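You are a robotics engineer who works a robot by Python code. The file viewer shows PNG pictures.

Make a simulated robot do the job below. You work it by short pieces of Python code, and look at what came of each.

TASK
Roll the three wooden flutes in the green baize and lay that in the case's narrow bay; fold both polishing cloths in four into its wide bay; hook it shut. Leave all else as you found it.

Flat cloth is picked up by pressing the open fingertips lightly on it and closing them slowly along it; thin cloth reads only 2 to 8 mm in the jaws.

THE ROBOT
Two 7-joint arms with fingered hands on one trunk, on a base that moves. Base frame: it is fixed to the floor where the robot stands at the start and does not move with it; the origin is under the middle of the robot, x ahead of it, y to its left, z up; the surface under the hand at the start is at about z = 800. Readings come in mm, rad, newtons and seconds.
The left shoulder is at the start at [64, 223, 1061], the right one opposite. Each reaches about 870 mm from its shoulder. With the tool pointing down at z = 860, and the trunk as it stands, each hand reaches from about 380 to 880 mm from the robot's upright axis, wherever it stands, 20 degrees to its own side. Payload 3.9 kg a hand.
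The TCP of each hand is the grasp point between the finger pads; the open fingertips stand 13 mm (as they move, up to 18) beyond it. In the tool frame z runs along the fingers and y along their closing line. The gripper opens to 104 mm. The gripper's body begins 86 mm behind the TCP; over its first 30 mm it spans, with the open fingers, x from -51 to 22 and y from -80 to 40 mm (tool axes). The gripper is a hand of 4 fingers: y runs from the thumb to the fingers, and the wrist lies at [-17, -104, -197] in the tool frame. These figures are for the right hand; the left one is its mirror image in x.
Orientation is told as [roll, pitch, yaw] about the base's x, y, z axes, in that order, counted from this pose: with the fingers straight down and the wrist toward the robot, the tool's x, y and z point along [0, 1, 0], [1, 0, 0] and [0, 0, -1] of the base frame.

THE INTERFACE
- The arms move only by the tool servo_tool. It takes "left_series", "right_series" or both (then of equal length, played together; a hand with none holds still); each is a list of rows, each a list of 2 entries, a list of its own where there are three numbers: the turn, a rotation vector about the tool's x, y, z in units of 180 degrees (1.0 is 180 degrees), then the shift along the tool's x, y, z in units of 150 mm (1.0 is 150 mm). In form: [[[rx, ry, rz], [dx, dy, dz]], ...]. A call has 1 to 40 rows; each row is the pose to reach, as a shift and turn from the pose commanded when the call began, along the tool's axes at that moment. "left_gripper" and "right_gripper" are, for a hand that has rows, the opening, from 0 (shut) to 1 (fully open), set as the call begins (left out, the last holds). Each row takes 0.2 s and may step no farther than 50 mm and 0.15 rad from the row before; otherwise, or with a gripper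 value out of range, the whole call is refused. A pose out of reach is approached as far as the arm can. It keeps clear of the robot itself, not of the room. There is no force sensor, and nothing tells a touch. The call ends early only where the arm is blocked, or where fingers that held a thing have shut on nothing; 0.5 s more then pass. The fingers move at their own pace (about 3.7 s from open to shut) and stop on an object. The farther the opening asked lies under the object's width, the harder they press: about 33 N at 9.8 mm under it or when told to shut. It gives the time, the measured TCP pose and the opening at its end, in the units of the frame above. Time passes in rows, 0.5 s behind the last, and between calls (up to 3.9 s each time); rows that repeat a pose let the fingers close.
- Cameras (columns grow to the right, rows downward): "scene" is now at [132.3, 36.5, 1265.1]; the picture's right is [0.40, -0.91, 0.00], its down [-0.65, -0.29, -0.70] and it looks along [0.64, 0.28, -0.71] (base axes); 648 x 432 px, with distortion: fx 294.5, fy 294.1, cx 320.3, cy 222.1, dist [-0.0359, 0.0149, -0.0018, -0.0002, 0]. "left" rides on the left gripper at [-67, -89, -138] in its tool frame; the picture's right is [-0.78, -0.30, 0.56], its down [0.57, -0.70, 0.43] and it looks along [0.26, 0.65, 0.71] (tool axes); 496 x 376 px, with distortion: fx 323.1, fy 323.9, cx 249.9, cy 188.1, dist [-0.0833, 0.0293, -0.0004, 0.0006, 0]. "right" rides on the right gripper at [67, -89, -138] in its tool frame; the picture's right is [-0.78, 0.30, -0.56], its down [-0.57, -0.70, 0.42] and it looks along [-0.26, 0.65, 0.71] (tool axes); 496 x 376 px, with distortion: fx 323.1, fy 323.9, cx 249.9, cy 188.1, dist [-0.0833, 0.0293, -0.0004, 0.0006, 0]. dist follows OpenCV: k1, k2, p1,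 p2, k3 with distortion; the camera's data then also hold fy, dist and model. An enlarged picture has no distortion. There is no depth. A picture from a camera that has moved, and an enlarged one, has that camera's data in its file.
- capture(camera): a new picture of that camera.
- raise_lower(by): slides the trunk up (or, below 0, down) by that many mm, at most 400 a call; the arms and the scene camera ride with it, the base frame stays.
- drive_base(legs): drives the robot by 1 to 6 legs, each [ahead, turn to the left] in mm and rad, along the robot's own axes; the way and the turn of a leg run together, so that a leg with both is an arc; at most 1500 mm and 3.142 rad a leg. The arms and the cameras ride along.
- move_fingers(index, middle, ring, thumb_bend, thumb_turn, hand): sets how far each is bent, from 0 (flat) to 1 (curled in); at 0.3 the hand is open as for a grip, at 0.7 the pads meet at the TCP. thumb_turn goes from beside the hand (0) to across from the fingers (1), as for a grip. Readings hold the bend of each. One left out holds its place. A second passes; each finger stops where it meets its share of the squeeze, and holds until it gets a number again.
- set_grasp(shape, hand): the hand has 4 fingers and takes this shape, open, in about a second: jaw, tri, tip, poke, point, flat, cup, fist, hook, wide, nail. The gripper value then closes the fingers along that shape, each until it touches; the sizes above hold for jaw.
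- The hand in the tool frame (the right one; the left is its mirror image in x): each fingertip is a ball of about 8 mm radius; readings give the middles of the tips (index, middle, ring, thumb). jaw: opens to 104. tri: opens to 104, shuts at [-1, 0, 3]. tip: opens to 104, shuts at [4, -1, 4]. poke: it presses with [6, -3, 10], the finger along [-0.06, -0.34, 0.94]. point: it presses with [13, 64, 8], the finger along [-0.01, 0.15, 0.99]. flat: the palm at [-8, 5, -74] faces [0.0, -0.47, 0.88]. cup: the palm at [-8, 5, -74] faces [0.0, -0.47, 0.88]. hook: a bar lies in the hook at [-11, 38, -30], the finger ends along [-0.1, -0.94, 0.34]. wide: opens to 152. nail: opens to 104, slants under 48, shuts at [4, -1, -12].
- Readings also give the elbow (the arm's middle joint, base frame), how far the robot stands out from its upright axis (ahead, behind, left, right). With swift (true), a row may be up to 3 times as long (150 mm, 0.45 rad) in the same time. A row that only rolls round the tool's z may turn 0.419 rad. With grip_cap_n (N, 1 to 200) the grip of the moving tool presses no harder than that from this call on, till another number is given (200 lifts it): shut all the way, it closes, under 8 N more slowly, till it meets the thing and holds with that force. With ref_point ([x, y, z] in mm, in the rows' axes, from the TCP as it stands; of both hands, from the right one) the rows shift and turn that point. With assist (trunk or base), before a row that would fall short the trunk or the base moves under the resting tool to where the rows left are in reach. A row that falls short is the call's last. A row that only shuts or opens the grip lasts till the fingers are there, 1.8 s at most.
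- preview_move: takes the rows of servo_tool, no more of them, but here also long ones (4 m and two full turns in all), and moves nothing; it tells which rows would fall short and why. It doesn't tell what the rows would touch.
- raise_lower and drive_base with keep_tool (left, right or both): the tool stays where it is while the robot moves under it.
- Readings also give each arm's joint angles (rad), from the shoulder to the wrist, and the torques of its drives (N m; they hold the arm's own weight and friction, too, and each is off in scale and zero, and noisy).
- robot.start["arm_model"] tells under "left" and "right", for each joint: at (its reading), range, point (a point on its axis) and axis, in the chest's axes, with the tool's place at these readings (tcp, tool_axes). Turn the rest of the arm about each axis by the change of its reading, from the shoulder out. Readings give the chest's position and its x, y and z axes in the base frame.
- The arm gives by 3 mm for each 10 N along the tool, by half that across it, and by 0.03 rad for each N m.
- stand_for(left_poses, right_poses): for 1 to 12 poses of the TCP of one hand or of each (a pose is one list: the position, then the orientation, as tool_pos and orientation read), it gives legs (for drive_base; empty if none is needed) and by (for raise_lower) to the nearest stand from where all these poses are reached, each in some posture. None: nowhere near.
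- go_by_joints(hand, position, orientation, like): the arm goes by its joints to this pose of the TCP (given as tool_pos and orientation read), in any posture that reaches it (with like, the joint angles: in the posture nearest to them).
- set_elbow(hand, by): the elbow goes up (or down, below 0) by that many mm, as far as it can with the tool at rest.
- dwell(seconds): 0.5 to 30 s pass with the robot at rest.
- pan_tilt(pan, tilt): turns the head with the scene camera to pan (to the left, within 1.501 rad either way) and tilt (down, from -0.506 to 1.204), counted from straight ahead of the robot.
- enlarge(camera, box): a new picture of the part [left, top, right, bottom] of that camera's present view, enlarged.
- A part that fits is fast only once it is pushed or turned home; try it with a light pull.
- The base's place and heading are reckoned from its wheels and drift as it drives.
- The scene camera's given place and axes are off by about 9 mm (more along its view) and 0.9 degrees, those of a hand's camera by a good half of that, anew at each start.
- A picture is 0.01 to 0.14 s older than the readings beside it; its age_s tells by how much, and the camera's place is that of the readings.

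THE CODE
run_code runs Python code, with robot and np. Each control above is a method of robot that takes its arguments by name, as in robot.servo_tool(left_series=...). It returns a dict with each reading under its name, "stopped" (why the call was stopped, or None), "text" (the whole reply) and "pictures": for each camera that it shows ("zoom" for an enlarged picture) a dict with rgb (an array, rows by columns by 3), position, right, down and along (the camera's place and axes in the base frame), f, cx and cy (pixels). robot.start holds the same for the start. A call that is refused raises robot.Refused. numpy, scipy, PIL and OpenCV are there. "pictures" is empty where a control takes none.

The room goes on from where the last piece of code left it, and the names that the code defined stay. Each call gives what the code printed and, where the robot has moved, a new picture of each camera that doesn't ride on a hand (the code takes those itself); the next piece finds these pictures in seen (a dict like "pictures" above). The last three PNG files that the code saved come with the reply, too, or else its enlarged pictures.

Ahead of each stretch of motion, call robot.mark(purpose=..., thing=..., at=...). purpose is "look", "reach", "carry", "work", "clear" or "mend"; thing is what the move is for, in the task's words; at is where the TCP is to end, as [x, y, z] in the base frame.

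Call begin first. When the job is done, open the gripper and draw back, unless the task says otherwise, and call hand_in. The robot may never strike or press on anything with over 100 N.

Request:
begin()

```text
The code runs in /workdir/runs/start0.
time: 0.0
left_tool_pos: [367.0, 482.0, 1042.4]
left_orientation: [0.004, -0.007, -0.002]
left_width: 103.7
left_shape: jaw
left_bend: [0.3, 0.3, 0.3, 0.3, 0.98]
left_fingertips: [[-11.9, 58.7, 2.7], [11.1, 60.9, 4.5], [35.0, 59.5, 0.0], [0.6, -59.6, 1.2]]
left_joint angles: [-0.297, 1.161, 1.08, 2.246, 1.506, -1.78, 0.262]
left_joint torques: [4.37, 12.17, 6.72, 1.07, -0.88, 0.69, -0.05]
left_elbow: [27.9, 497.9, 973.1]
right_tool_pos: [499.8, 96.5, 951.8]
right_orientation: [-0.007, -0.007, 0.0]
right_width: 103.7
right_shape: jaw
right_bend: [0.3, 0.3, 0.3, 0.3, 0.98]
right_fingertips: [[11.9, 58.9, 2.9], [-10.7, 60.3, 3.7], [-35.2, 59.3, 0.5], [0.4, -60.0, 1.1]]
right_joint angles: [1.707, 0.613, -1.204, 1.684, -1.99, 1.569, -1.731]
right_joint torques: [14.75, 5.15, 9.27, -1.85, -0.05, -0.17, -0.03]
right_elbow: [370.0, -261.0, 1148.0]
trunk travel left (down, up): [-513.0, 427.0]
robot x, y, heading: [0.8, 3.0, 0.002]
stands out: [580.0, 240.0, 560.0, 320.0]
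chest position: [0.2, 0.4, 1059.9]
chest axes: [[1.0, 0.0, -0.0001], [0.0, 1.0, -0.0002], [0.0001, 0.0002, 1.0]]
head pan, tilt: [0.417, 0.796]
at 0 s; pictures: scene
```

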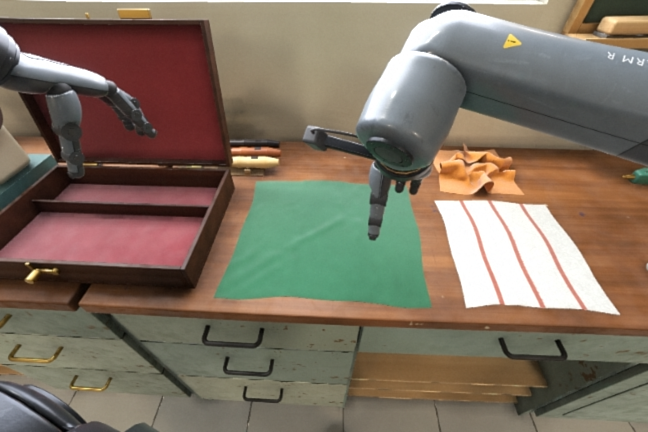

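```python
import numpy as np, cv2, json
from PIL import Image
print(robot.start.keys())
print({k:v for k,v in robot.start['pictures']['scene'].items() if k!='rgb'})
print(robot.start['arm_model'])
def save(p,name,scale=1):
    im=Image.fromarray(p['rgb'] if isinstance(p,dict) else p)
    if scale!=1: im=im.resize((int(im.width*scale),int(im.height*scale)),Image.LANCZOS)
    im.save(name)
r=robot.capture(camera='left'); L0=r['pictures']['left']; save(L0,'l.png',2)
r=robot.capture(camera='right'); R0=r['pictures']['right']; save(R0,'r.png',2)
S0=robot.start['pictures']['scene']; save(S0,'s.png',2)
print(r['text'])
```

```text
dict_keys(['stopped', 'text', 'time', 'left_tool_pos', 'left_orientation', 'left_width', 'left_shape', 'left_bend', 'left_fingertips', 'left_joint angles', 'left_joint torques', 'left_elbow', 'right_tool_pos', 'right_orientation', 'right_width', 'right_shape', 'right_bend', 'right_fingertips', 'right_joint angles', 'right_joint torques', 'right_elbow', 'trunk travel left (down, up)', 'robot x, y, heading', 'stands out', 'chest position', 'chest axes', 'head pan, tilt', 'pictures', 'arm_model'])
{'position': array([ 132.3,   36.5, 1265.1]), 'right': array([ 4.046e-01, -9.145e-01,  1.000e-04]), 'down': array([-0.6529, -0.289 , -0.7001]), 'along': array([ 0.6403,  0.2832, -0.714 ]), 'f': 294.5, 'cx': 320.3, 'cy': 222.1, 'fy': 294.1, 'dist': array([-0.0359,  0.0149, -0.0018, -0.0002,  0.    ]), 'model': 'radial', 'age_s': 0.027}
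{'left': {'at': [-0.29636, 1.16117, 1.08071, 2.24676, 1.50587, -1.78111, 0.26197], 'range': [[-1.15192, 2.96706], [-0.40143, 2.56563], [-2.56563, 2.56563], [0.03491, 2.51327], [-2.86234, 2.86234], [-2.00713, 2.00713], [-3.00197, 3.00197]], 'point': [[69.9, 153.3, 0.1], [63.9, 222.6, 1.0], [47.4, 301.4, -31.2], [28.1, 497.4, -86.9], [103.6, 498.0, -2.8], [260.6, 498.0, 178.5], [294.1, 498.1, 134.8]], 'axis': [[0.0, -0.9553, -0.2957], [0.9565, 0.0863, -0.2788], [0.1902, -0.909, 0.3709], [0.7397, -0.1158, -0.6629], [-0.6225, 0.2564, -0.7394], [-0.207, -0.9651, -0.1604], [-0.6082, -0.0015, 0.7938]], 'slides': [False, False, False, False, False, False, False], 'tcp': [366.6, 481.6, -17.3], 'tool_axes': [[0.0015, 1.0, 0.003], [1.0, -0.0015, 0.008], [0.008, 0.003, -1.0]]}, 'right': {'at': [1.70693, 0.61261, -1.20375, 1.68424, -1.98968, 1.56905, -1.73102], 'range': [[-1.15192, 2.96706], [-0.40143, 2.56563], [-2.56563, 2.56563], [0.03491, 2.51327], [-2.86234, 2.86234], [-2.00713, 2.00713], [-3.00197, 3.00197]], 'point': [[69.9, -153.7, 0.1], [90.2, -216.4, 22.3], [172.0, -238.5, 40.9], [369.8, -261.6, 87.7], [412.4, -158.1, 104.2], [393.7, 80.4, 88.0], [427.2, 80.1, 44.3]], 'axis': [[0.0, -0.9554, 0.2953], [0.1358, -0.2926, -0.9465], [0.9427, -0.2558, 0.2143], [-0.2361, -0.0575, 0.97], [0.1276, 0.9878, 0.0896], [-0.784, 0.1558, -0.6009], [0.6077, -0.0047, -0.7942]], 'slides': [False, False, False, False, False, False, False], 'tcp': [499.6, 96.0, -107.9], 'tool_axes': [[-0.0003, 1.0, -0.0061], [1.0, 0.0003, 0.0074], [0.0074, -0.0061, -1.0]]}}
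taken
at 0 s; pictures: l.png, r.png, s.png
```

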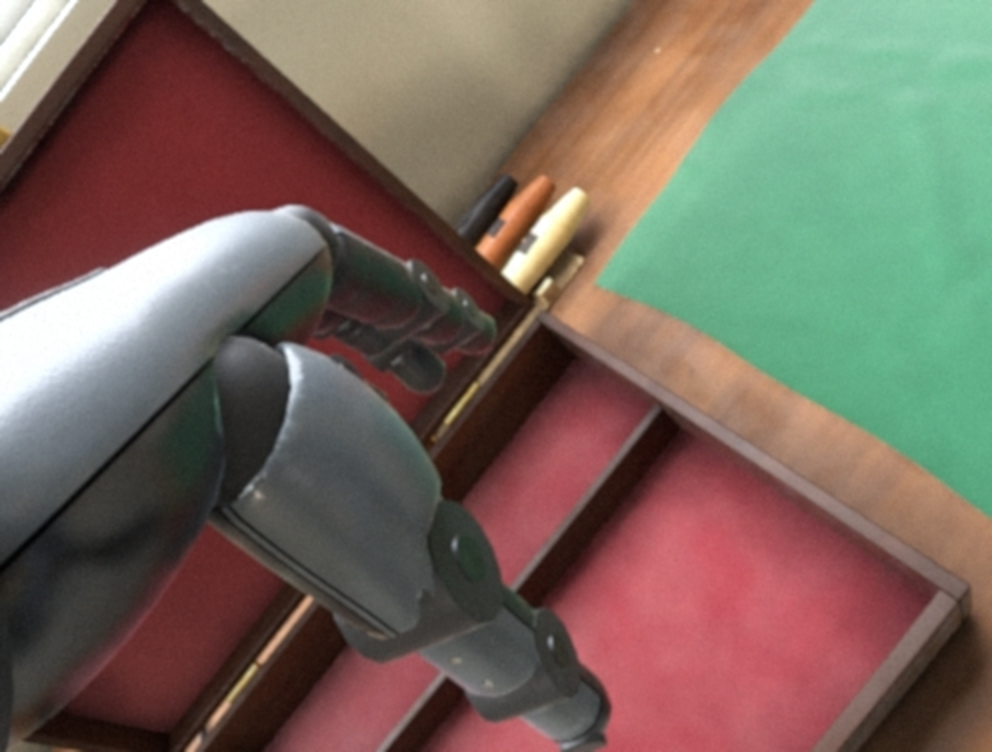

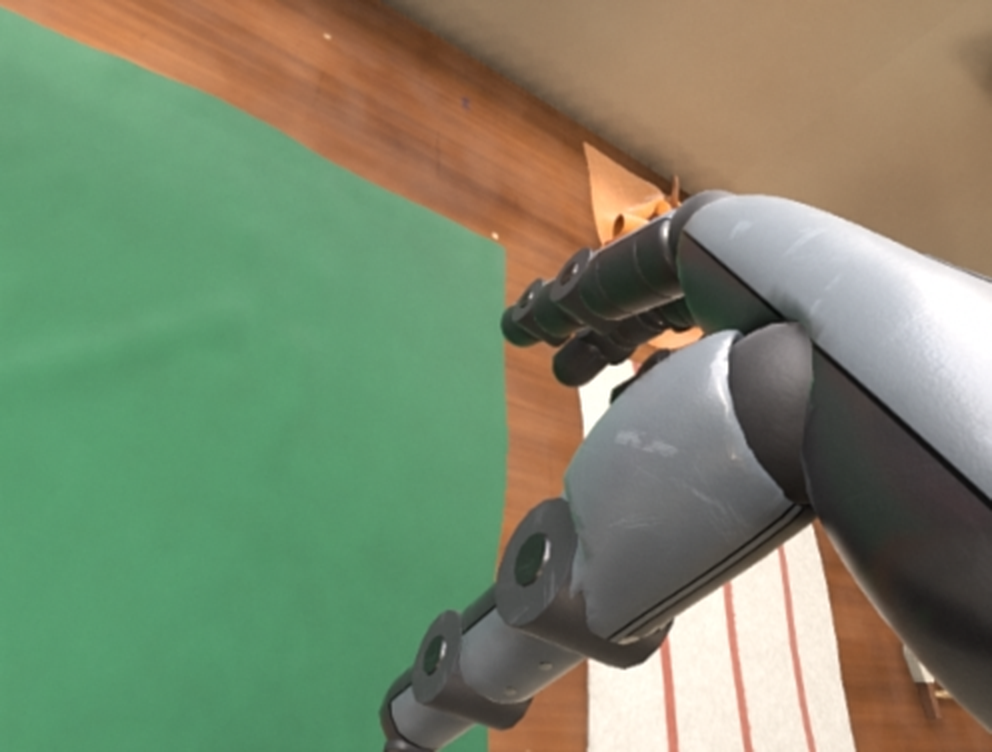

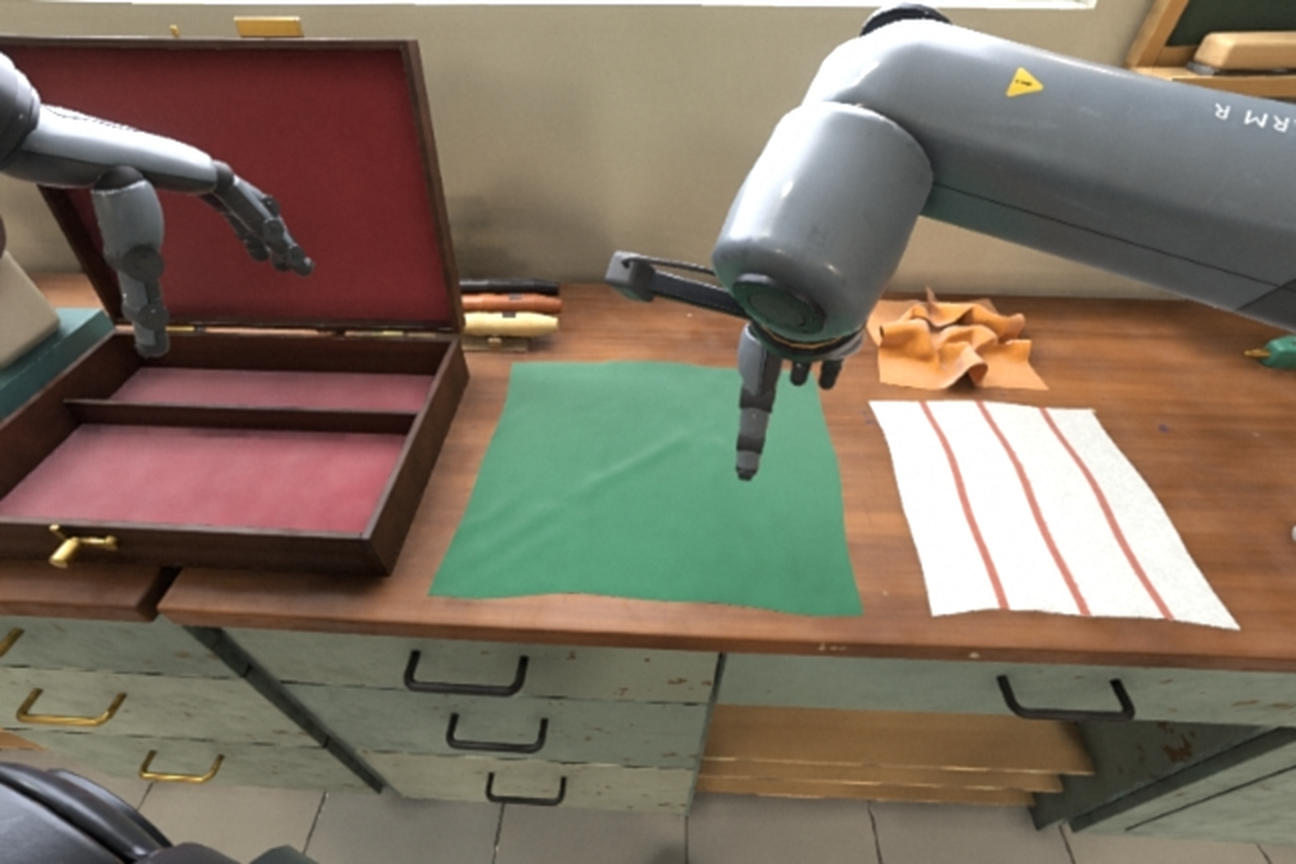

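```python
from scipy.spatial.transform import Rotation as Rot
def KD(p):
    K=np.array([[p['f'],0,p['cx']],[0,p.get('fy',p['f']),p['cy']],[0,0,1.]])
    D=np.array(p.get('dist',np.zeros(5)),float) if p.get('dist',None) is not None else np.zeros(5)
    return K,D
def camR(p): return np.array([p['right'],p['down'],p['along']],float).T
def ray(p,u,v):
    K,D=KD(p)
    x=cv2.undistortPoints(np.array([[[u,v]]],float),K,D)[0,0]
    d=camR(p)@np.array([x[0],x[1],1.]); return np.array(p['position'],float),d/np.linalg.norm(d)
def onz(p,u,v,z=800):
    o,d=ray(p,u,v); return o+d*(z-o[2])/d[2]
def proj(p,X):
    K,D=KD(p); X=np.atleast_2d(np.array(X,float))
    Xc=(X-np.array(p['position']))@camR(p)
    x=Xc[:,0]/Xc[:,2]; y=Xc[:,1]/Xc[:,2]; r2=x*x+y*y
    k=1+D[0]*r2+D[1]*r2*r2+D[4]*r2**3
    xd=x*k+2*D[2]*x*y+D[3]*(r2+2*x*x); yd=y*k+D[2]*(r2+2*y*y)+2*D[3]*x*y
    out=np.stack([K[0,0]*xd+K[0,2],K[1,1]*yd+K[1,2]],1)
    out[Xc[:,2]<=0]=-1e4
    return out
def tri(*obs):
    A=np.zeros((3,3));b=np.zeros(3);rs=[]
    for p,u,v in obs:
        o,d=ray(p,u,v);M=np.eye(3)-np.outer(d,d);A+=M;b+=M@o;rs.append((o,M))
    X=np.linalg.solve(A,b); return X,[round(float(np.linalg.norm(M@(X-o))),1) for o,M in rs]
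np.set_printoptions(precision=1,suppress=True,linewidth=150)
for n,(u,v) in dict(bz_fl=(430,595),bz_fr=(862,614),bz_bl=(512,363),bz_br=(818,372),w_fl=(932,615),w_fr=(1240,629),w_bl=(869,401),w_br=(1093,410),edge1=(160,600),edge2=(1290,655),case_fr=(388,574),case_br=(468,375),wall1=(600,284),wall2=(1200,303),or_fl=(878,382),or_fr=(1048,388)).items():
    print(n,onz(S0,u/2,v/2))
print(tri((S0,512/2,363/2),(L0,597/2,285/2)))
print(tri((S0,818/2,372/2),(R0,504/2,244/2)))
Z1=robot.enlarge(camera='scene',box=[210,120,318,192])['pictures']['zoom']
Z2=robot.enlarge(camera='scene',box=[0,236,108,308])['pictures']['zoom']
Z3=robot.enlarge(camera='scene',box=[420,130,540,210])['pictures']['zoom']
print({k:v for k,v in Z1.items() if k!='rgb'},Z1['rgb'].shape)
```

```text
bz_fl [301.6 316.  800. ]
bz_fr [437.9 -38.4 800. ]
bz_bl [616.  430.7 800. ]
bz_br [756.6  67.9 800. ]
w_fl [461.2 -94.8 800. ]
w_fr [ 552.8 -341.   800. ]
w_bl [726.3  -0.  800. ]
w_br [ 819.1 -249.7  800. ]
edge1 [197.3 533.2 800. ]
edge2 [ 541.6 -372.7  800. ]
case_fr [303.2 364.8 800. ]
case_br [572.9 468.  800. ]
wall1 [835.1 414.5 800. ]
wall2 [1151.7 -419.9  800. ]
or_fl [767.4  -4.8 800. ]
or_fr [ 842.1 -201.4  800. ]
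(array([650.4, 453. , 778.8]), [8.6, 8.6])
(array([881.2,  73.3, 715.3]), [6.6, 6.6])
{'position': array([ 132.3,   36.5, 1265.1]), 'right': array([ 0.4, -0.9,  0. ]), 'down': array([-0.7, -0.3, -0.7]), 'along': array([ 0.6,  0.3, -0.7]), 'f': 1755.0, 'cx': 661.9, 'cy': 614.3, 'age_s': 0.027} (436, 648, 3)
at 0 s; pictures: 004_zoom.png, 005_zoom.png, 006_zoom.png
```

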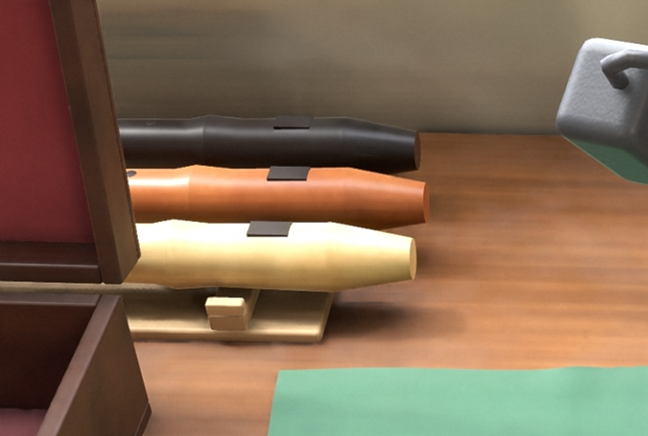

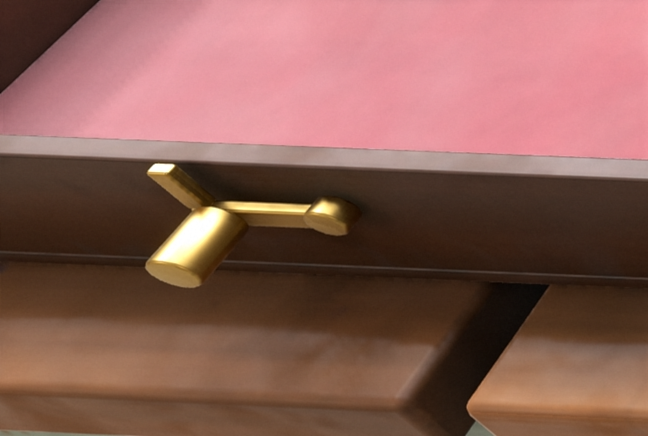

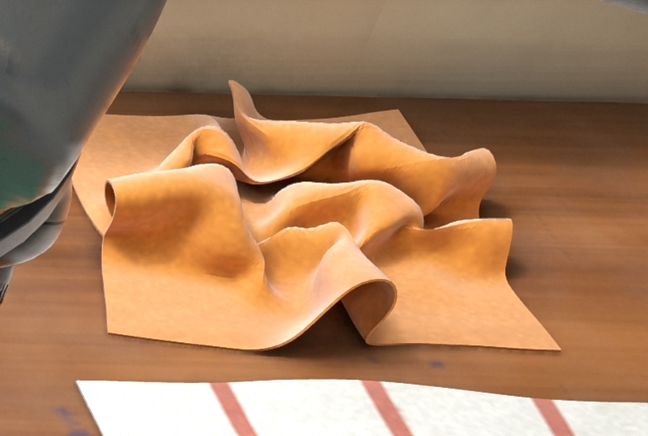

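```python
robot.mark(purpose='look',thing='case and bench',at=[499.8,96.5,951.8])
r=robot.pan_tilt(pan=0.95,tilt=0.62)
S1=robot.capture(camera='scene')['pictures']['scene']; save(S1,'s1.png',2)
np.set_printoptions(precision=3,suppress=True,linewidth=150)
print({k:v for k,v in S1.items() if k!='rgb'})
print(r['text'])
```

```text
{'position': array([ 107.4,   80.1, 1281.8]), 'right': array([ 0.813, -0.583,  0.   ]), 'down': array([-0.338, -0.471, -0.815]), 'along': array([ 0.475,  0.662, -0.58 ]), 'f': 294.5, 'cx': 320.3, 'cy': 222.1, 'fy': 294.1, 'dist': array([-0.036,  0.015, -0.002, -0.   ,  0.   ]), 'model': 'radial', 'age_s': 0.019}
time: 1.4
left_tool_pos: [367.0, 482.0, 1042.4]
left_orientation: [0.004, -0.007, -0.002]
left_width: 103.7
left_shape: jaw
left_bend: [0.3, 0.3, 0.3, 0.3, 0.98]
left_fingertips: [[-11.9, 58.7, 2.7], [11.1, 60.9, 4.5], [35.0, 59.5, 0.0], [0.6, -59.6, 1.2]]
left_joint angles: [-0.297, 1.161, 1.08, 2.246, 1.506, -1.78, 0.262]
left_joint torques: [4.38, 12.03, 6.75, 1.1, -0.92, 0.69, -0.03]
left_elbow: [27.9, 497.9, 973.1]
right_tool_pos: [499.8, 96.5, 951.8]
right_orientation: [-0.007, -0.007, 0.0]
right_width: 103.7
right_shape: jaw
right_bend: [0.3, 0.3, 0.3, 0.3, 0.98]
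right_fingertips: [[11.9, 58.9, 2.9], [-10.7, 60.3, 3.7], [-35.2, 59.3, 0.5], [0.4, -60.0, 1.1]]
right_joint angles: [1.707, 0.613, -1.204, 1.684, -1.99, 1.569, -1.731]
right_joint torques: [14.98, 4.96, 9.27, -1.97, 0.0, -0.14, -0.07]
right_elbow: [370.0, -261.0, 1148.0]
trunk travel left (down, up): [-513.0, 427.0]
robot x, y, heading: [0.8, 3.0, 0.002]
stands out: [580.0, 240.0, 560.0, 320.0]
chest position: [0.2, 0.4, 1059.9]
chest axes: [[1.0, 0.0, -0.0001], [0.0, 1.0, -0.0002], [0.0001, 0.0002, 1.0]]
head pan, tilt: [0.949, 0.618]
at 1 s; pictures: scene, s1.png
```

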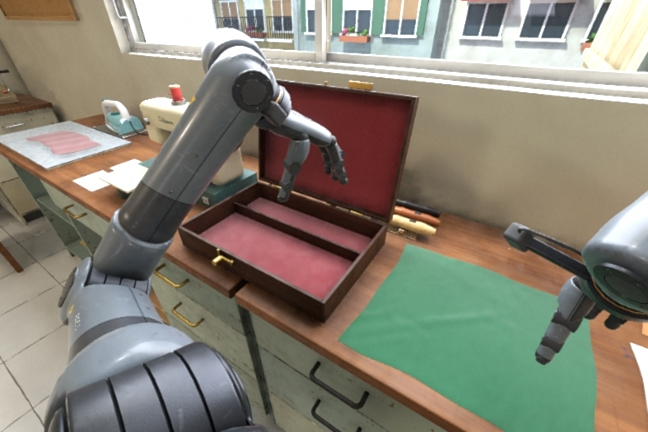

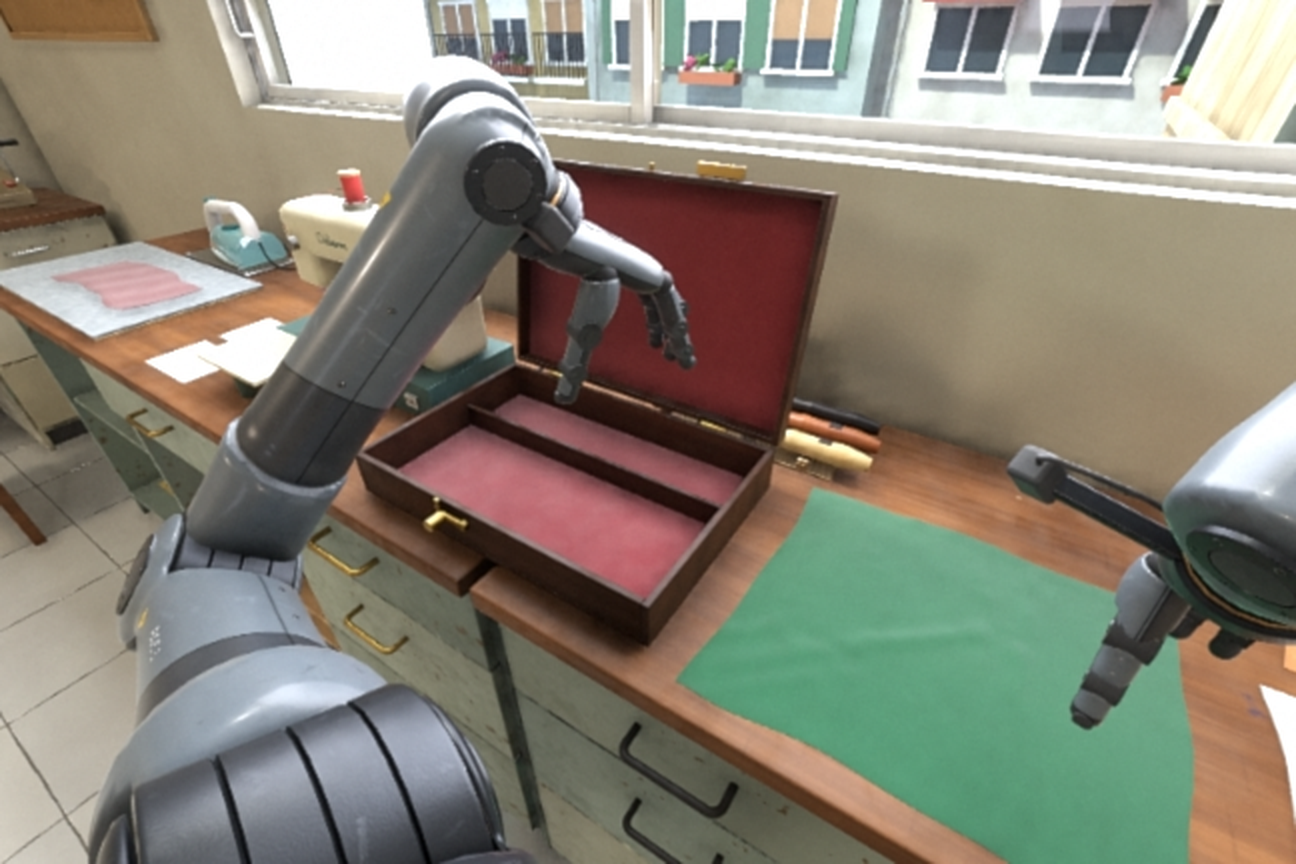

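```python
ZA=robot.enlarge(camera='scene',box=[300,60,430,146])['pictures']['zoom']
ZB=robot.enlarge(camera='scene',box=[160,170,400,330])['pictures']['zoom']
ZC=robot.enlarge(camera='scene',box=[360,185,468,257])['pictures']['zoom']
ZD=robot.enlarge(camera='scene',box=[170,220,278,292])['pictures']['zoom']
r=robot.pan_tilt(pan=-0.3,tilt=0.7)
S2=robot.capture(camera='scene')['pictures']['scene']
def mosaic(ps,name,cols=2,scale=1):
    ims=[(p['rgb'] if isinstance(p,dict) else p) for p in ps]
    h=max(i.shape[0] for i in ims); w=max(i.shape[1] for i in ims)
    rows=(len(ims)+cols-1)//cols
    M=np.zeros((rows*h,cols*w,3),np.uint8)
    for k,i in enumerate(ims): M[(k//cols)*h:(k//cols)*h+i.shape[0],(k%cols)*w:(k%cols)*w+i.shape[1]]=i
    save(M,name,scale); return h,w
print(mosaic([ZA,ZB,ZC,ZD],'m.png'))
save(S2,'s2.png',2)
```

```text
(436, 648)
at 3 s; pictures: scene, m.png, s2.png
```

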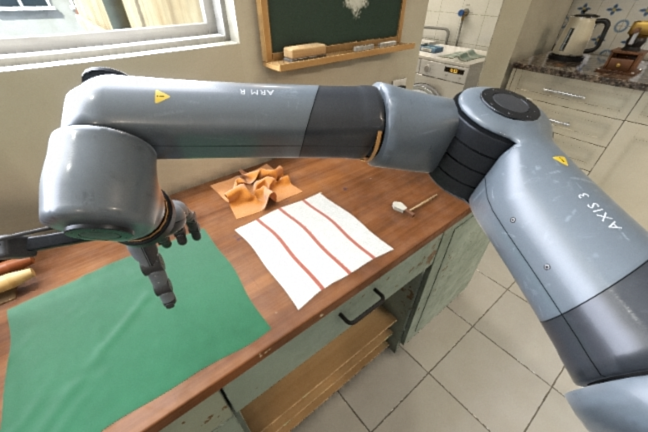

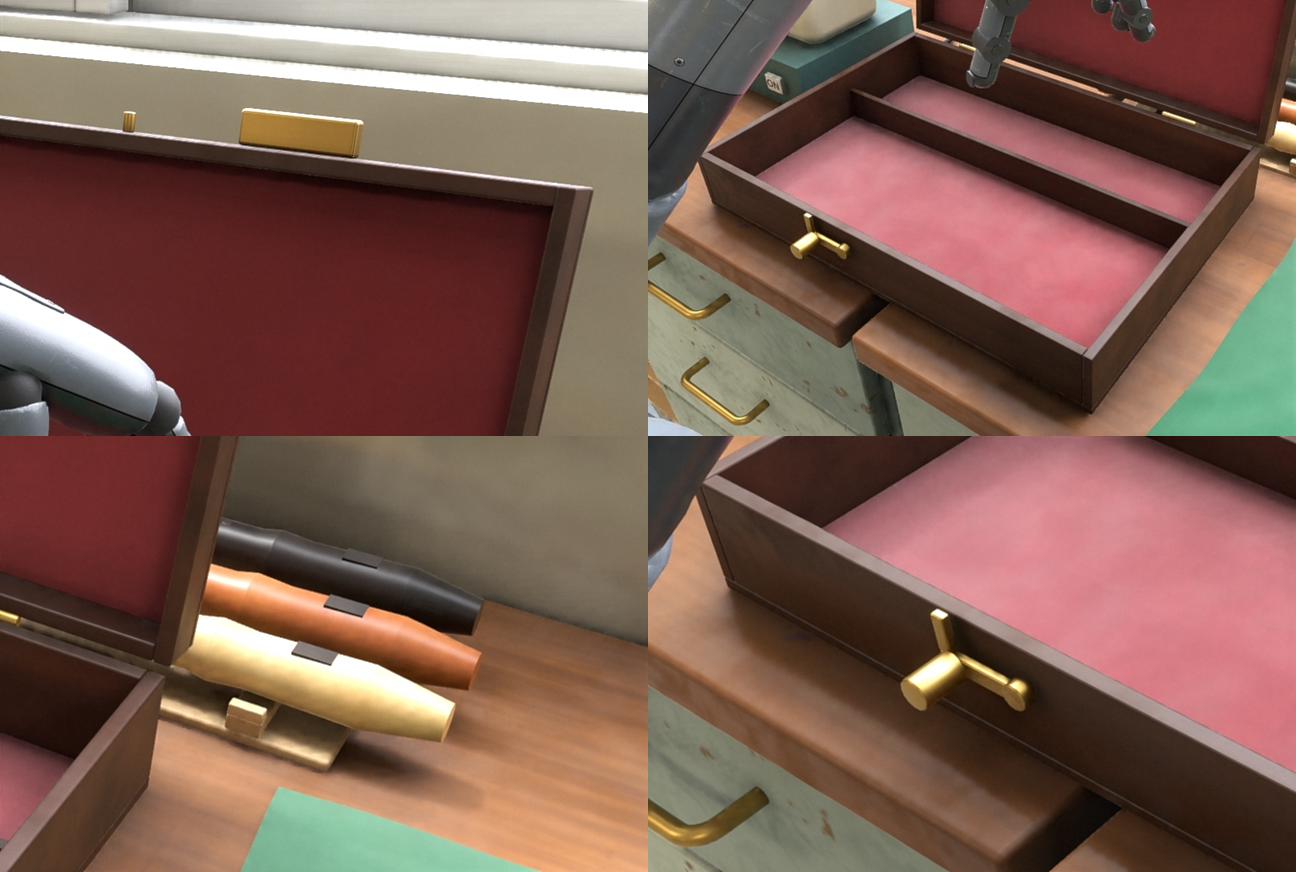

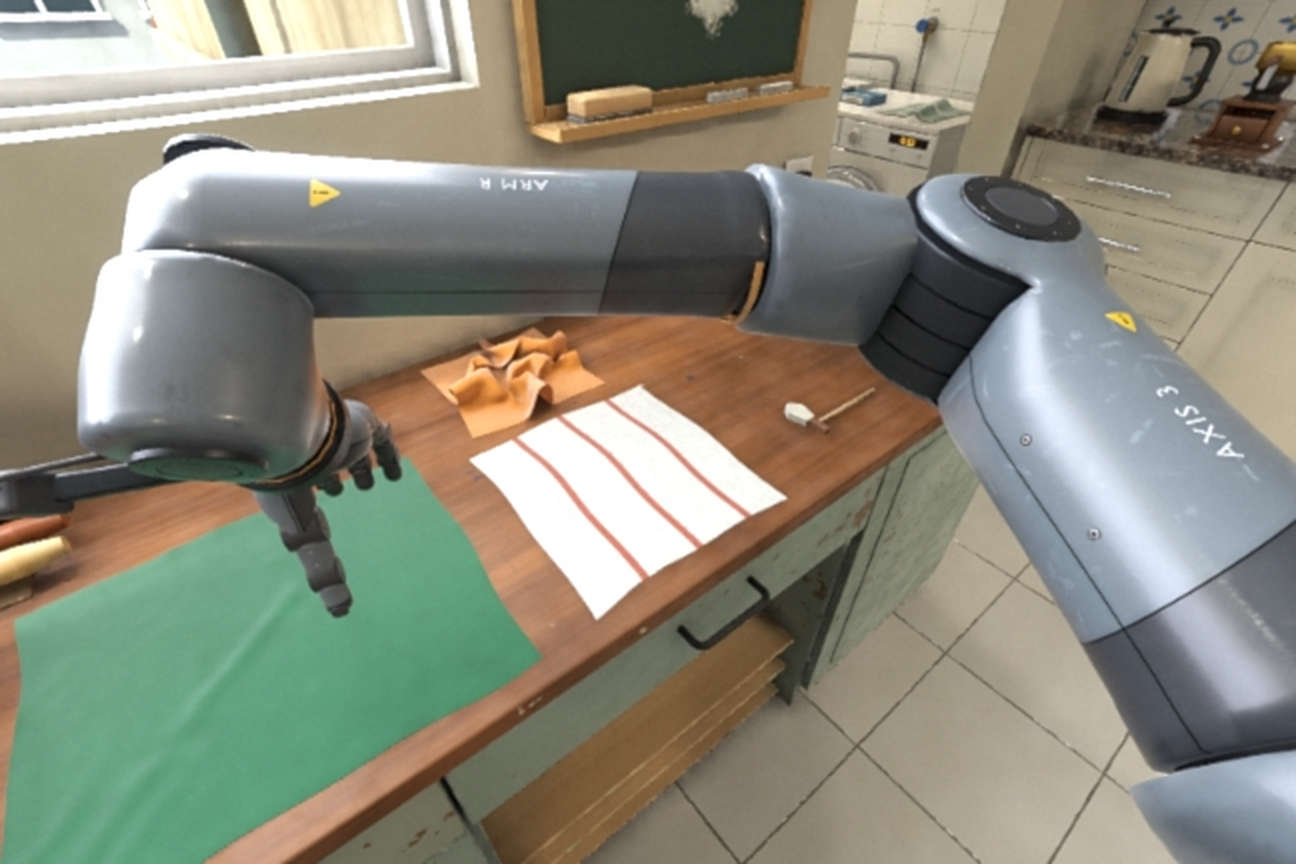

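```python
np.set_printoptions(precision=1,suppress=True,linewidth=150)
TH=0.363
def B(X):
    X=np.array(X,float);c,s=np.cos(TH),np.sin(TH)
    return np.array([c*X[0]+s*X[1],-s*X[0]+c*X[1],X[2]])
def W(U):
    U=np.array(U,float);c,s=np.cos(TH),np.sin(TH)
    return np.array([c*U[0]-s*U[1],s*U[0]+c*U[1],U[2]])
def onu(p,u,v,uu):
    o,d=ray(p,u,v); o=B(o); d=B(d); return o+d*(uu-o[0])/d[0]
def onv(p,u,v,vv):
    o,d=ray(p,u,v); o=B(o); d=B(d); return o+d*(vv-o[1])/d[1]
print('bottom',[B(onz(ZB,*q)) for q in [(443,411),(64,203),(607,196)]])
for z in (855,860,865):
    print(z,[B(onz(ZB,*q,z)) for q in [(440,361),(52,155),(612,148),(270,33)]])
print('floor',[B(onz(ZB,*q,806)) for q in [(205,115),(235,98),(272,76),(568,187),(541,221),(520,247)]])
print('tri baize BL',tri((S0,512/2,363/2),(L0,597/2,285/2),(S1,813/2,488/2),(S2,15/2,619/2)))
print('tri baize BL',tri((S0,512/2,363/2),(S1,813/2,488/2),(S2,15/2,619/2)))
print('baize BL',B(onz(S0,256,181.5)),B(onz(S1,406.5,244)),B(onz(S2,7.5,309.5)),B(onz(L0,298.5,142.5)))
print('baize BR',B(onz(R0,252,122)),B(onz(S2,409/2,457/2)))
print('baize FR',B(onz(S0,431,307)),B(onz(S2,541/2,657/2)))
print('baize FL',B(onz(S0,215,297.5)),B(onz(S1,677/2,681/2)))
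print('white',[B(onz(S2,u/2,v/2)) for u,v in [(597,619),(787,498),(470,460),(640,385)]])
print('orange',[B(onz(S2,u/2,v/2)) for u,v in [(474,437),(604,382),(420,370),(535,327)]], B(onz(R0,584/2,142/2)))
print('orange',[B(onz(Z3,u,v)) for u,v in [(108,333),(560,350),(106,114),(398,110)]])
for n,a,b,c in [('yellow',(413,257),(450,286),(578,192)),('orange',(427,202),(474,233),(547,180)),('black',(417,149),(478,180),(510,181))]:
    X,e=tri((Z1,*a),(ZC,*b),(L0,c[0]/2,c[1]/2)); print(n,B(X),e)
print('case BR top',[B(tri((ZB,612,148),(L0,543/2,314/2))[0])],'FR top',B(tri((ZB,440,361),(L0,968/2,588/2))[0]))
print('lid top',onv(ZA,560,185,235),onv(ZA,593,187,235), onv(S0,418/2,40/2,235))
print('hammer',B(onz(S2,785/2,410/2)),B(onz(S2,874/2,389/2)))
```

```text
bottom [array([420.4, 222. , 800. ]), array([414.1, 648.7, 800. ]), array([710.1, 221.7, 800. ])]
855 [array([418.8, 223.9, 855. ]), array([417.9, 647.6, 855. ]), array([711.5, 224.9, 855. ]), array([705. , 647.3, 855. ])]
860 [array([415.4, 221.7, 860. ]), array([414.5, 640.4, 860. ]), array([704.7, 222.7, 860. ]), array([698.2, 640.1, 860. ])]
865 [array([412. , 219.5, 865. ]), array([411.1, 633.3, 865. ]), array([697.9, 220.5, 865. ]), array([691.5, 633. , 865. ])]
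floor [array([589.3, 643.1, 806. ]), array([632.6, 641. , 806. ]), array([691.8, 639.8, 806. ]), array([694.8, 256.3, 806. ]), array([636. , 255.2, 806. ]), array([594.9, 254.7, 806. ])]
tri baize BL (array([635.4, 446.6, 787.4]), [4.9, 14.2, 14.5, 17.0])
tri baize BL (array([524.4, 356.6, 888.6]), [0.8, 3.8, 3.3])
baize BL [728.8 183.9 800. ] [734.2 173.4 800. ] [724.3 197.3 800. ] [760.2 193.6 800. ]
baize BR [ 764.4 -191.4  800. ] [ 721.2 -184.2  800. ]
baize FR [ 395.8 -191.4  800. ] [ 390.5 -175.   800. ]
baize FL [394.1 188.3 800. ] [402.6 178.8 800. ]
white [array([ 392.2, -236. ,  800. ]), array([ 389.6, -495.3,  800. ]), array([ 670. , -241.1,  800. ]), array([ 669.9, -502.9,  800. ])]
orange [array([ 707.7, -264.6,  800. ]), array([ 707.6, -467. ,  800. ]), array([ 901.2, -270.7,  800. ]), array([ 908.9, -470.5,  800. ])] [ 941.2 -283.6  800. ]
orange [array([ 714.3, -279.9,  800. ]), array([ 713.1, -486.4,  800. ]), array([ 906.7, -323. ,  800. ]), array([ 919.6, -486.4,  800. ])]
yellow [830.2 132.4 800.8] [11.5, 7.9, 12.0]
orange [873.1 133.2 803.5] [10.6, 6.8, 11.4]
black [924.  145.7 800.7] [10.2, 7.7, 10.2]
case BR top [array([765.7, 240.7, 818.5])] FR top [443.5 239.2 819.4]
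lid top [ 776.7  235.  1142.2] [ 825.5  235.  1132.6] [ 788.4  235.  1139.2]
hammer [ 503.  -620.4  800. ] [ 458.5 -758.3  800. ]
at 3 s; pictures: none, as the robot has not moved
```

```python
def zoom(cam,box):
    p=robot.enlarge(camera=cam,box=[int(b) for b in box])['pictures']['zoom']; return p
LZ1=zoom('left',[210,70,334,164]); LZ2=zoom('left',[372,250,496,344]); 
RZ1=zoom('right',[210,40,350,146]); RZ2=zoom('right',[170,282,294,376])
print(mosaic([LZ1,LZ2,RZ1,RZ2],'m.png'),LZ1['rgb'].shape)
SZ1=zoom('scene',[130,200,250,320]); SZ2=zoom('scene',[200,150,340,250])
print(mosaic([SZ1,SZ2],'m2.png'),SZ1['rgb'].shape,SZ2['rgb'].shape)
```

```text
(375, 496) (375, 496, 3)
(436, 648) (436, 648, 3) (436, 648, 3)
at 3 s; pictures: m.png, m2.png
```

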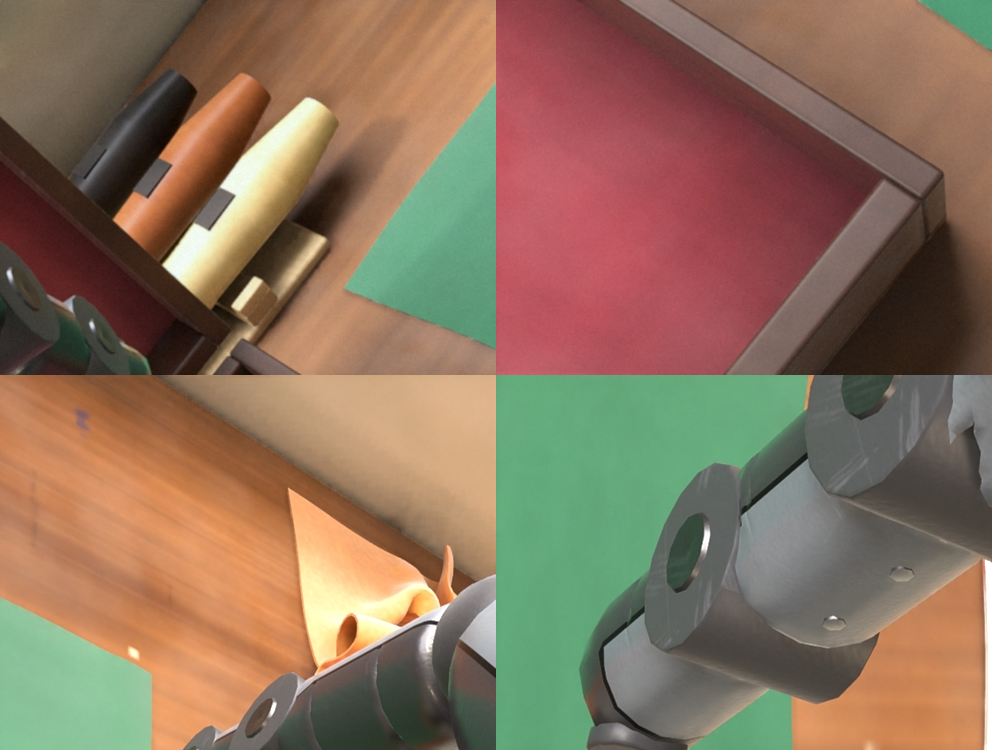

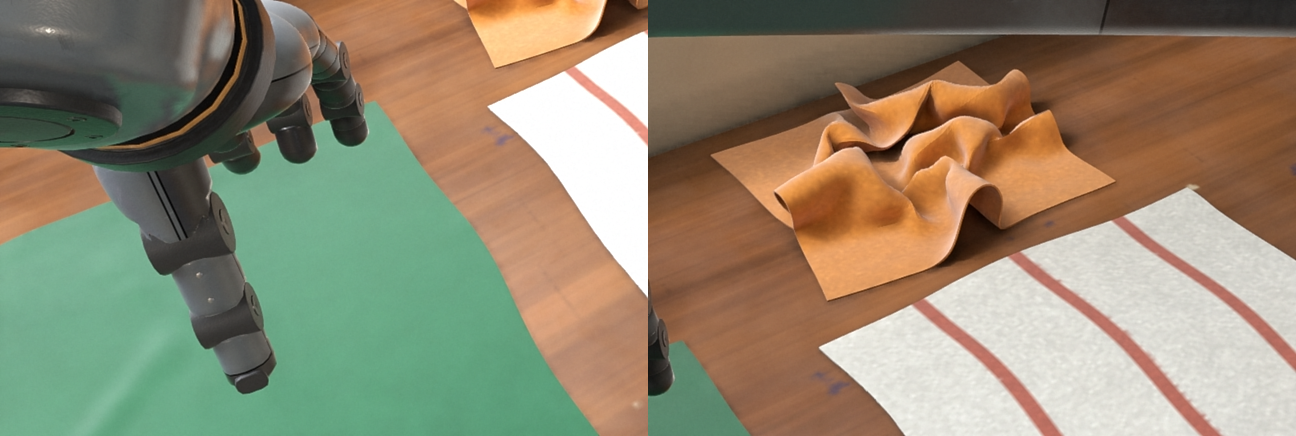

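```python
from scipy.optimize import least_squares
R0m=np.array([[0,1,0],[1,0,0],[0,0,-1.]]).T
def oriR(o): return Rot.from_euler('xyz',o).as_matrix()@R0m
def tips(r,h):
    return np.array(r[h+'_tool_pos'])+np.array(r[h+'_fingertips'])@oriR(r[h+'_orientation']).T
print(oriR(robot.start['left_orientation']).T*1000)
CAL={'scene':np.zeros(6),'left':np.zeros(6),'right':np.zeros(6)}
def corr(p,cam,c=None):
    c=CAL[cam] if c is None else c
    q=dict(p); R=camR(p); R2=R@Rot.from_rotvec(c[:3]).as_matrix()
    q['position']=np.array(p['position'])+R@c[3:]; q['right'],q['down'],q['along']=R2.T
    return q
s,l,rr='scene','left','right'
OBS={
'bzBL':[(Z1,s,279,370),(ZC,s,279,352),(LZ1,l,346,288),(S2,s,7.5,309.3)],
'bzBR':[(RZ1,rr,151,298),(SZ1,s,376,101),(SZ2,s,35,341)],
'orBL':[(RZ1,rr,289,113),(SZ2,s,63,155)],
'orFL':[(Z3,s,108,333),(SZ2,s,180,300)],
'orFR':[(Z3,s,560,350),(SZ2,s,468,181)],
'orBR':[(Z3,s,398,110),(SZ2,s,310,61)],
'whBL':[(Z3,s,76,380),(SZ2,s,171,347)],
'bzFL':[(S0,s,214.7,297.3),(S1,s,338.3,340.3)],
'bzFR':[(S0,s,430.8,306.8),(S2,s,270.3,328.3)],
'whFL':[(S0,s,465.8,307.3),(S2,s,298.3,309.3)],
'whFR':[(S0,s,619.8,314.3),(S2,s,393.3,248.8)],
'cFRb':[(ZB,s,443,411),(S0,s,193.8,286.8),(LZ2,l,450,222)],
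'peak':[(Z3,s,231,80),(SZ2,s,188,83),(RZ1,rr,447,170)],
'cFRt':[(ZB,s,440,361),(LZ2,l,447,173)],
'cBRt':[(Z1,s,121,296),(ZC,s,164,239),(LZ1,l,241,340)],
'rack':[(Z1,s,322,335),(ZC,s,331,327),(LZ1,l,328,239)],
'wY':[(Z1,s,269,229),(ZC,s,314,217),(LZ1,l,215,209)],
'wO':[(Z1,s,288,173),(ZC,s,346,169),(LZ1,l,152,177)],
'wK':[(Z1,s,292,122),(ZC,s,361,122),(LZ1,l,94,166)],
'knob':[(Z2,s,174,272),(ZD,s,268,261)],
'hooktip':[(Z2,s,161,169),(ZD,s,291,177)],
}
ONT=['bzBL','bzBR','orBL','orFL','orFR','orBR','whBL','bzFL','bzFR','whFL','whFR','cFRb']
tr=tips(robot.start,'right'); tl=tips(robot.start,'left')
KN=[(tr[0],SZ1,241,157),(tr[1],SZ1,299,147),(tr[2],SZ1,351,130),(tr[3],SZ1,250,370),(tl[3],ZB,335,75),(tl[0],ZB,495,29)]
for X,p,u,v in KN: print(proj(p,X),u,v)
# sift
sift=cv2.SIFT_create(3000)
def match(a,b):
    ka,da=sift.detectAndCompute(cv2.cvtColor(a['rgb'],cv2.COLOR_RGB2GRAY),None); kb,db=sift.detectAndCompute(cv2.cvtColor(b['rgb'],cv2.COLOR_RGB2GRAY),None)
    ms=cv2.BFMatcher().knnMatch(da,db,k=2)
    return [(ka[m.queryIdx].pt,kb[m.trainIdx].pt) for m,n in ms if m.distance<0.7*n.distance]
MT=[]
for a,b in [(S0,S1),(S0,S2),(S1,S2)]:
    for pa,pb in match(a,b):
        X,e=tri((a,*pa),(b,*pb))
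        o1,d1=ray(a,*pa);o2,d2=ray(b,*pb)
        if np.dot(d1,d2)>0.95: MT.append((a,pa,b,pb))
print(len(MT))
names=list(OBS)
def resid(x):
    C={s:x[0:6],l:x[6:12],rr:x[12:18]}; zt=x[18]; P=x[19:].reshape(-1,3); out=[]
    for n,X in zip(names,P):
        for p,c,u,v in OBS[n]:
            sig=0.6 if p['f']<400 else 1.8
            out+=list((proj(corr(p,c,C[c]),X)[0]-[u,v])/sig)
        if n in ONT: out.append((X[2]-zt)/0.7)
    for X,p,u,v in KN: out+=list((proj(corr(p,s,C[s]),X)[0]-[u,v])/(p['f']*3.5/480))
    cs={id(p):corr(p,s,C[s]) for p in (S0,S1,S2)}
    for a,pa,b,pb in MT:
        o1,d1=ray(cs[id(a)],*pa);o2,d2=ray(cs[id(b)],*pb); t=(o2-o1)/np.linalg.norm(o2-o1); n=np.cross(t,d1); n/=np.linalg.norm(n)
        out.append(n@d2/0.0025)
    out+=list(x[0:3]/0.011)+list(x[3:6]/[5,5,9])
    for k in (6,12): out+=list(x[k:k+3]/0.008)+list(x[k+3:k+6]/4)
    out.append((zt-800)/15)
    return np.array(out)
P0=[]
for n in names:
    p,c,u,v=OBS[n][0]; P0.append(onz(p,u,v,800 if n in ONT else 830))
x0=np.r_[np.zeros(18),800,np.ravel(P0)]
sol=least_squares(resid,x0,loss='soft_l1',x_scale=np.r_[[.01]*3,[5]*3,[.01]*3,[5]*3,[.01]*3,[5]*3,np.ones(len(x0)-18)*5])
x=sol.x; cov=np.linalg.inv(sol.jac.T@sol.jac); sd=np.sqrt(np.diag(cov))
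for k,c in enumerate((s,l,rr)): print(c,np.degrees(x[6*k:6*k+3]).round(2).tolist(),x[6*k+3:6*k+6],sd[6*k+3:6*k+6]); CAL[c]=x[6*k:6*k+6].copy()
print('zt',x[18],sd[18],'cost',sol.cost,len(sol.fun))
for n,X in zip(names,x[19:].reshape(-1,3)): print(n,B(X))
print(np.round(sol.fun[:140],1))
```

```text
[[    2.  1000.     4.]
 [ 1000.    -2.     7.]
 [    7.     4. -1000.]]
[[243.8 117.2]] 241 157
[[296.6 106.6]] 299 147
[[349.8  92.4]] 351 130
[[247.8 310.2]] 250 370
[[320.7  46.2]] 335 75
[[478.6   6.9]] 495 29
143
scene [0.19, 0.11, 0.38] [ -8.7 -14.5  13.9] [0.8 1.3 1.4]
left [0.07, 0.16, 0.23] [2.  2.9 2.1] [3.5 3.  3.3]
right [-0.2, -0.1, -0.22] [-0.3  3.2  0.4] [2.8 3.6 3.8]
zt 796.822041158264 4.786650517928674 cost 311.63987609343354 290
bzBL [760.1 193.6 796.8]
bzBR [ 757.8 -193.1  796.7]
orBL [ 936.3 -283.1  796.9]
orFL [ 739.4 -274.7  796.8]
orFR [ 735.7 -482.4  796.8]
orBR [ 945.2 -484.2  796.8]
whBL [ 704.2 -251.9  796.8]
bzFL [419.7 201.  796.8]
bzFR [ 418.  -182.8  796.8]
whFL [ 419.3 -244.4  796.8]
whFR [ 415.3 -507.7  796.8]
cFRb [437.7 245.6 796.9]
peak [ 931.4 -379.6  821. ]
cFRt [438.  244.  853.1]
cBRt [731.4 243.1 854.4]
rack [784.4 179.2 798.7]
wY [806.  200.9 838.6]
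wO [851.7 201.4 839. ]
wK [894.8 208.4 838.9]
knob [403.2 503.1 848.6]
hooktip [429.5 517.6 862. ]
[ 0.4 -0.  -0.2 -1.   0.2  0.1  0.2  0.4 -0.1  0.1  0.2 -0.2 -0.  -0.2 -0.2 -0.1 -0.4  0.   0.3 -0.2  0.1  0.1 -0.1 -0.   0.2 -0.   0.2  0.1 -0.4
  0.  -0.  -0.1 -0.1  0.2  0.   0.   0.1  0.2 -0.2 -0.2 -0.  -0.  -0.2 -0.   0.2 -0.   0.1  0.2 -0.2 -0.1 -0.   0.3  0.1 -0.3  0.  -0.  -0.   0.2
 -0.1 -0.2 -0.  -1.  -0.2  0.2  1.1 -0.1 -0.3  0.2 -0.2  0.1  0.2 -0.   0.1 -0.1  2.  -0.2  0.   0.3 -0.2 -0.3  0.   0.6 -0.1 -0.1  0.2 -0.7 -0.6
  1.  -0.1 -0.3  0.1 -0.4  0.1 -0.1  0.3  0.4  0.2 -0.7  0.1 -0.4  0.7  0.9 -0.1  0.5 -0.2  0.5 -0.8 -1.   0.   0.6  0.3 -0.7  0.  -0.3 -0.2  0.3
  0.5  0.1  0.  -0.1  0.4  0.2  0.1 -0.5 -1.  -0.8 -0.8 -0.3 -3.3  1.5 -0.9  0.1  2.7 -1.5  0.4  1.3  1.3  0.1 -2.5  0.1]
at 3 s; pictures: none, as the robot has not moved
```

```python
ZT=797.
cS0,cS1,cS2,cZ1,cZ2,cZ3,cZA,cZB,cZC,cZD,cSZ2=[corr(p,s) for p in (S0,S1,S2,Z1,Z2,Z3,ZA,ZB,ZC,ZD,SZ2)]
cL0,cLZ1,cLZ2=[corr(p,l) for p in (L0,LZ1,LZ2)]; cR0,cRZ1=[corr(p,rr) for p in (R0,RZ1)]
print('case top',[B(onz(cZB,*q,854)) for q in [(440,361),(52,155),(612,148),(270,33)]])
print('floor',[B(onz(cZB,*q,803)) for q in [(205,115),(235,98),(272,76),(568,187),(541,221),(520,247)]])
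print('divider top',onv(cZB,205,92,655),onv(cZB,538,228,254), onv(cL0,660/2,405/2,254))
print('lid top',onv(cZA,560,185,244),onv(cZA,593,187,244), onv(cZA,555,205,254))
print('lid bottom',onv(cZC,166,233,244),onv(cZC,192,210,244),onv(cZ1,120,283,244),onv(cZ1,138,258,244))
print('wall',[B(onz(cS0,u/2,v/2,ZT)) for u,v in [(600,284),(1200,303)]],B(onz(cZ1,500,134,ZT)),B(onz(cLZ1,205,0,ZT)),B(onz(cRZ1,165,0,ZT)))
print('edge',[B(onz(cS0,u/2,v/2,ZT)) for u,v in [(163,600),(700,632),(1290,655)]])
for n,a,b,c in [('yellow',(413,257),(450,286),(320,108)),('orange',(427,202),(474,233),(255,83)),('black',(417,149),(478,180),(184,80))]:
    X,e=tri((cZ1,*a),(cZC,*b),(cLZ1,*c)); print(n,B(X),e)
print('peg',B(tri((cZ1,226,302),(cZC,247,270),(cLZ1,247,294))[0]))
def top(p,u0,u1,v0,v1,z=None,sc=1.0,grid=50):
    z=ZT if z is None else z
    us=np.arange(u1,u0,-1/sc); vs=np.arange(v1,v0,-1/sc)
    UU,VV=np.meshgrid(us,vs,indexing='ij'); c,s_=np.cos(TH),np.sin(TH)
    X=np.stack([c*UU-s_*VV,s_*UU+c*VV,np.full_like(UU,z)],-1).reshape(-1,3)
    q=proj(p,X)
    Xc=(X-p['position'])@camR(p); q[(Xc[:,0]**2+Xc[:,1]**2)>2.5*Xc[:,2]**2]=-1e4
    q=q.reshape(len(us),len(vs),2).astype(np.float32)
    im=cv2.remap(p['rgb'],q[...,0],q[...,1],cv2.INTER_CUBIC)
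    if grid:
        ov=im.copy()
        for u in range(int(np.ceil(u0/grid))*grid,int(u1)+1,grid):
            y=int(round((u1-u)*sc)); cv2.line(ov,(0,y),(im.shape[1],y),(0,255,255),1)
        for v in range(int(np.ceil(v0/grid))*grid,int(v1)+1,grid):
            x_=int(round((v1-v)*sc)); cv2.line(ov,(x_,0),(x_,im.shape[0]),(0,255,255),1)
        im=cv2.addWeighted(im,0.72,ov,0.28,0)
        for u in range(int(np.ceil(u0/grid))*grid,int(u1)+1,grid):
            cv2.putText(im,str(u),(2,int((u1-u)*sc)-2),0,0.4,(255,255,0),1)
        for v in range(int(np.ceil(v0/grid))*grid,int(v1)+1,grid):
            cv2.putText(im,str(v),(int((v1-v)*sc)+2,12),0,0.4,(255,255,0),1)
    return im
save(top(cS0,350,1000,-750,750,sc=0.9,grid=100),'t.png')
save(top(cZ1,740,930,110,290,z=824,sc=4,grid=20),'t2.png')
save(top(cLZ1,740,930,110,290,z=824,sc=4,grid=20),'t3.png')
```

```text
case top [array([435.7, 245.4, 854. ]), array([438.7, 678.3, 854. ]), array([732.7, 244.9, 854. ]), array([731.5, 676.6, 854. ])]
floor [array([614.5, 674.5, 803. ]), array([658.8, 672.1, 803. ]), array([719.3, 670.5, 803. ]), array([717.7, 277.7, 803. ]), array([657.8, 277. , 803. ]), array([616. , 276.7, 803. ])]
divider top [605.6 655.  844.3] [599.5 254.  848.7] [601.  254.  863.3]
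lid top [ 768.2  244.  1151.8] [ 816.2  244.  1142.4] [ 799.1  254.  1137.1]
lid bottom [735.4 244.  855.2] [766.6 244.  848.9] [736.1 244.  857.2] [760.5 244.  852.7]
wall [array([960. ,  98.8, 797. ]), array([ 949.1, -800.2,  797. ])] [960.9 119.9 797. ] [966.4  93.8 797. ] [ 966.7 -201.5  797. ]
edge [array([400.6, 440.8, 797. ]), array([395.1, -41. , 797. ]), array([ 392.9, -533.3,  797. ])]
yellow [808.1 138.9 824.8] [0.7, 0.6, 0.9]
orange [851.4 139.6 826.1] [0.9, 0.7, 1.0]
black [895.5 150.2 826.5] [0.3, 0.1, 0.4]
peg [785.5 220.  814.1]
at 3 s; pictures: t.png, t2.png, t3.png
```

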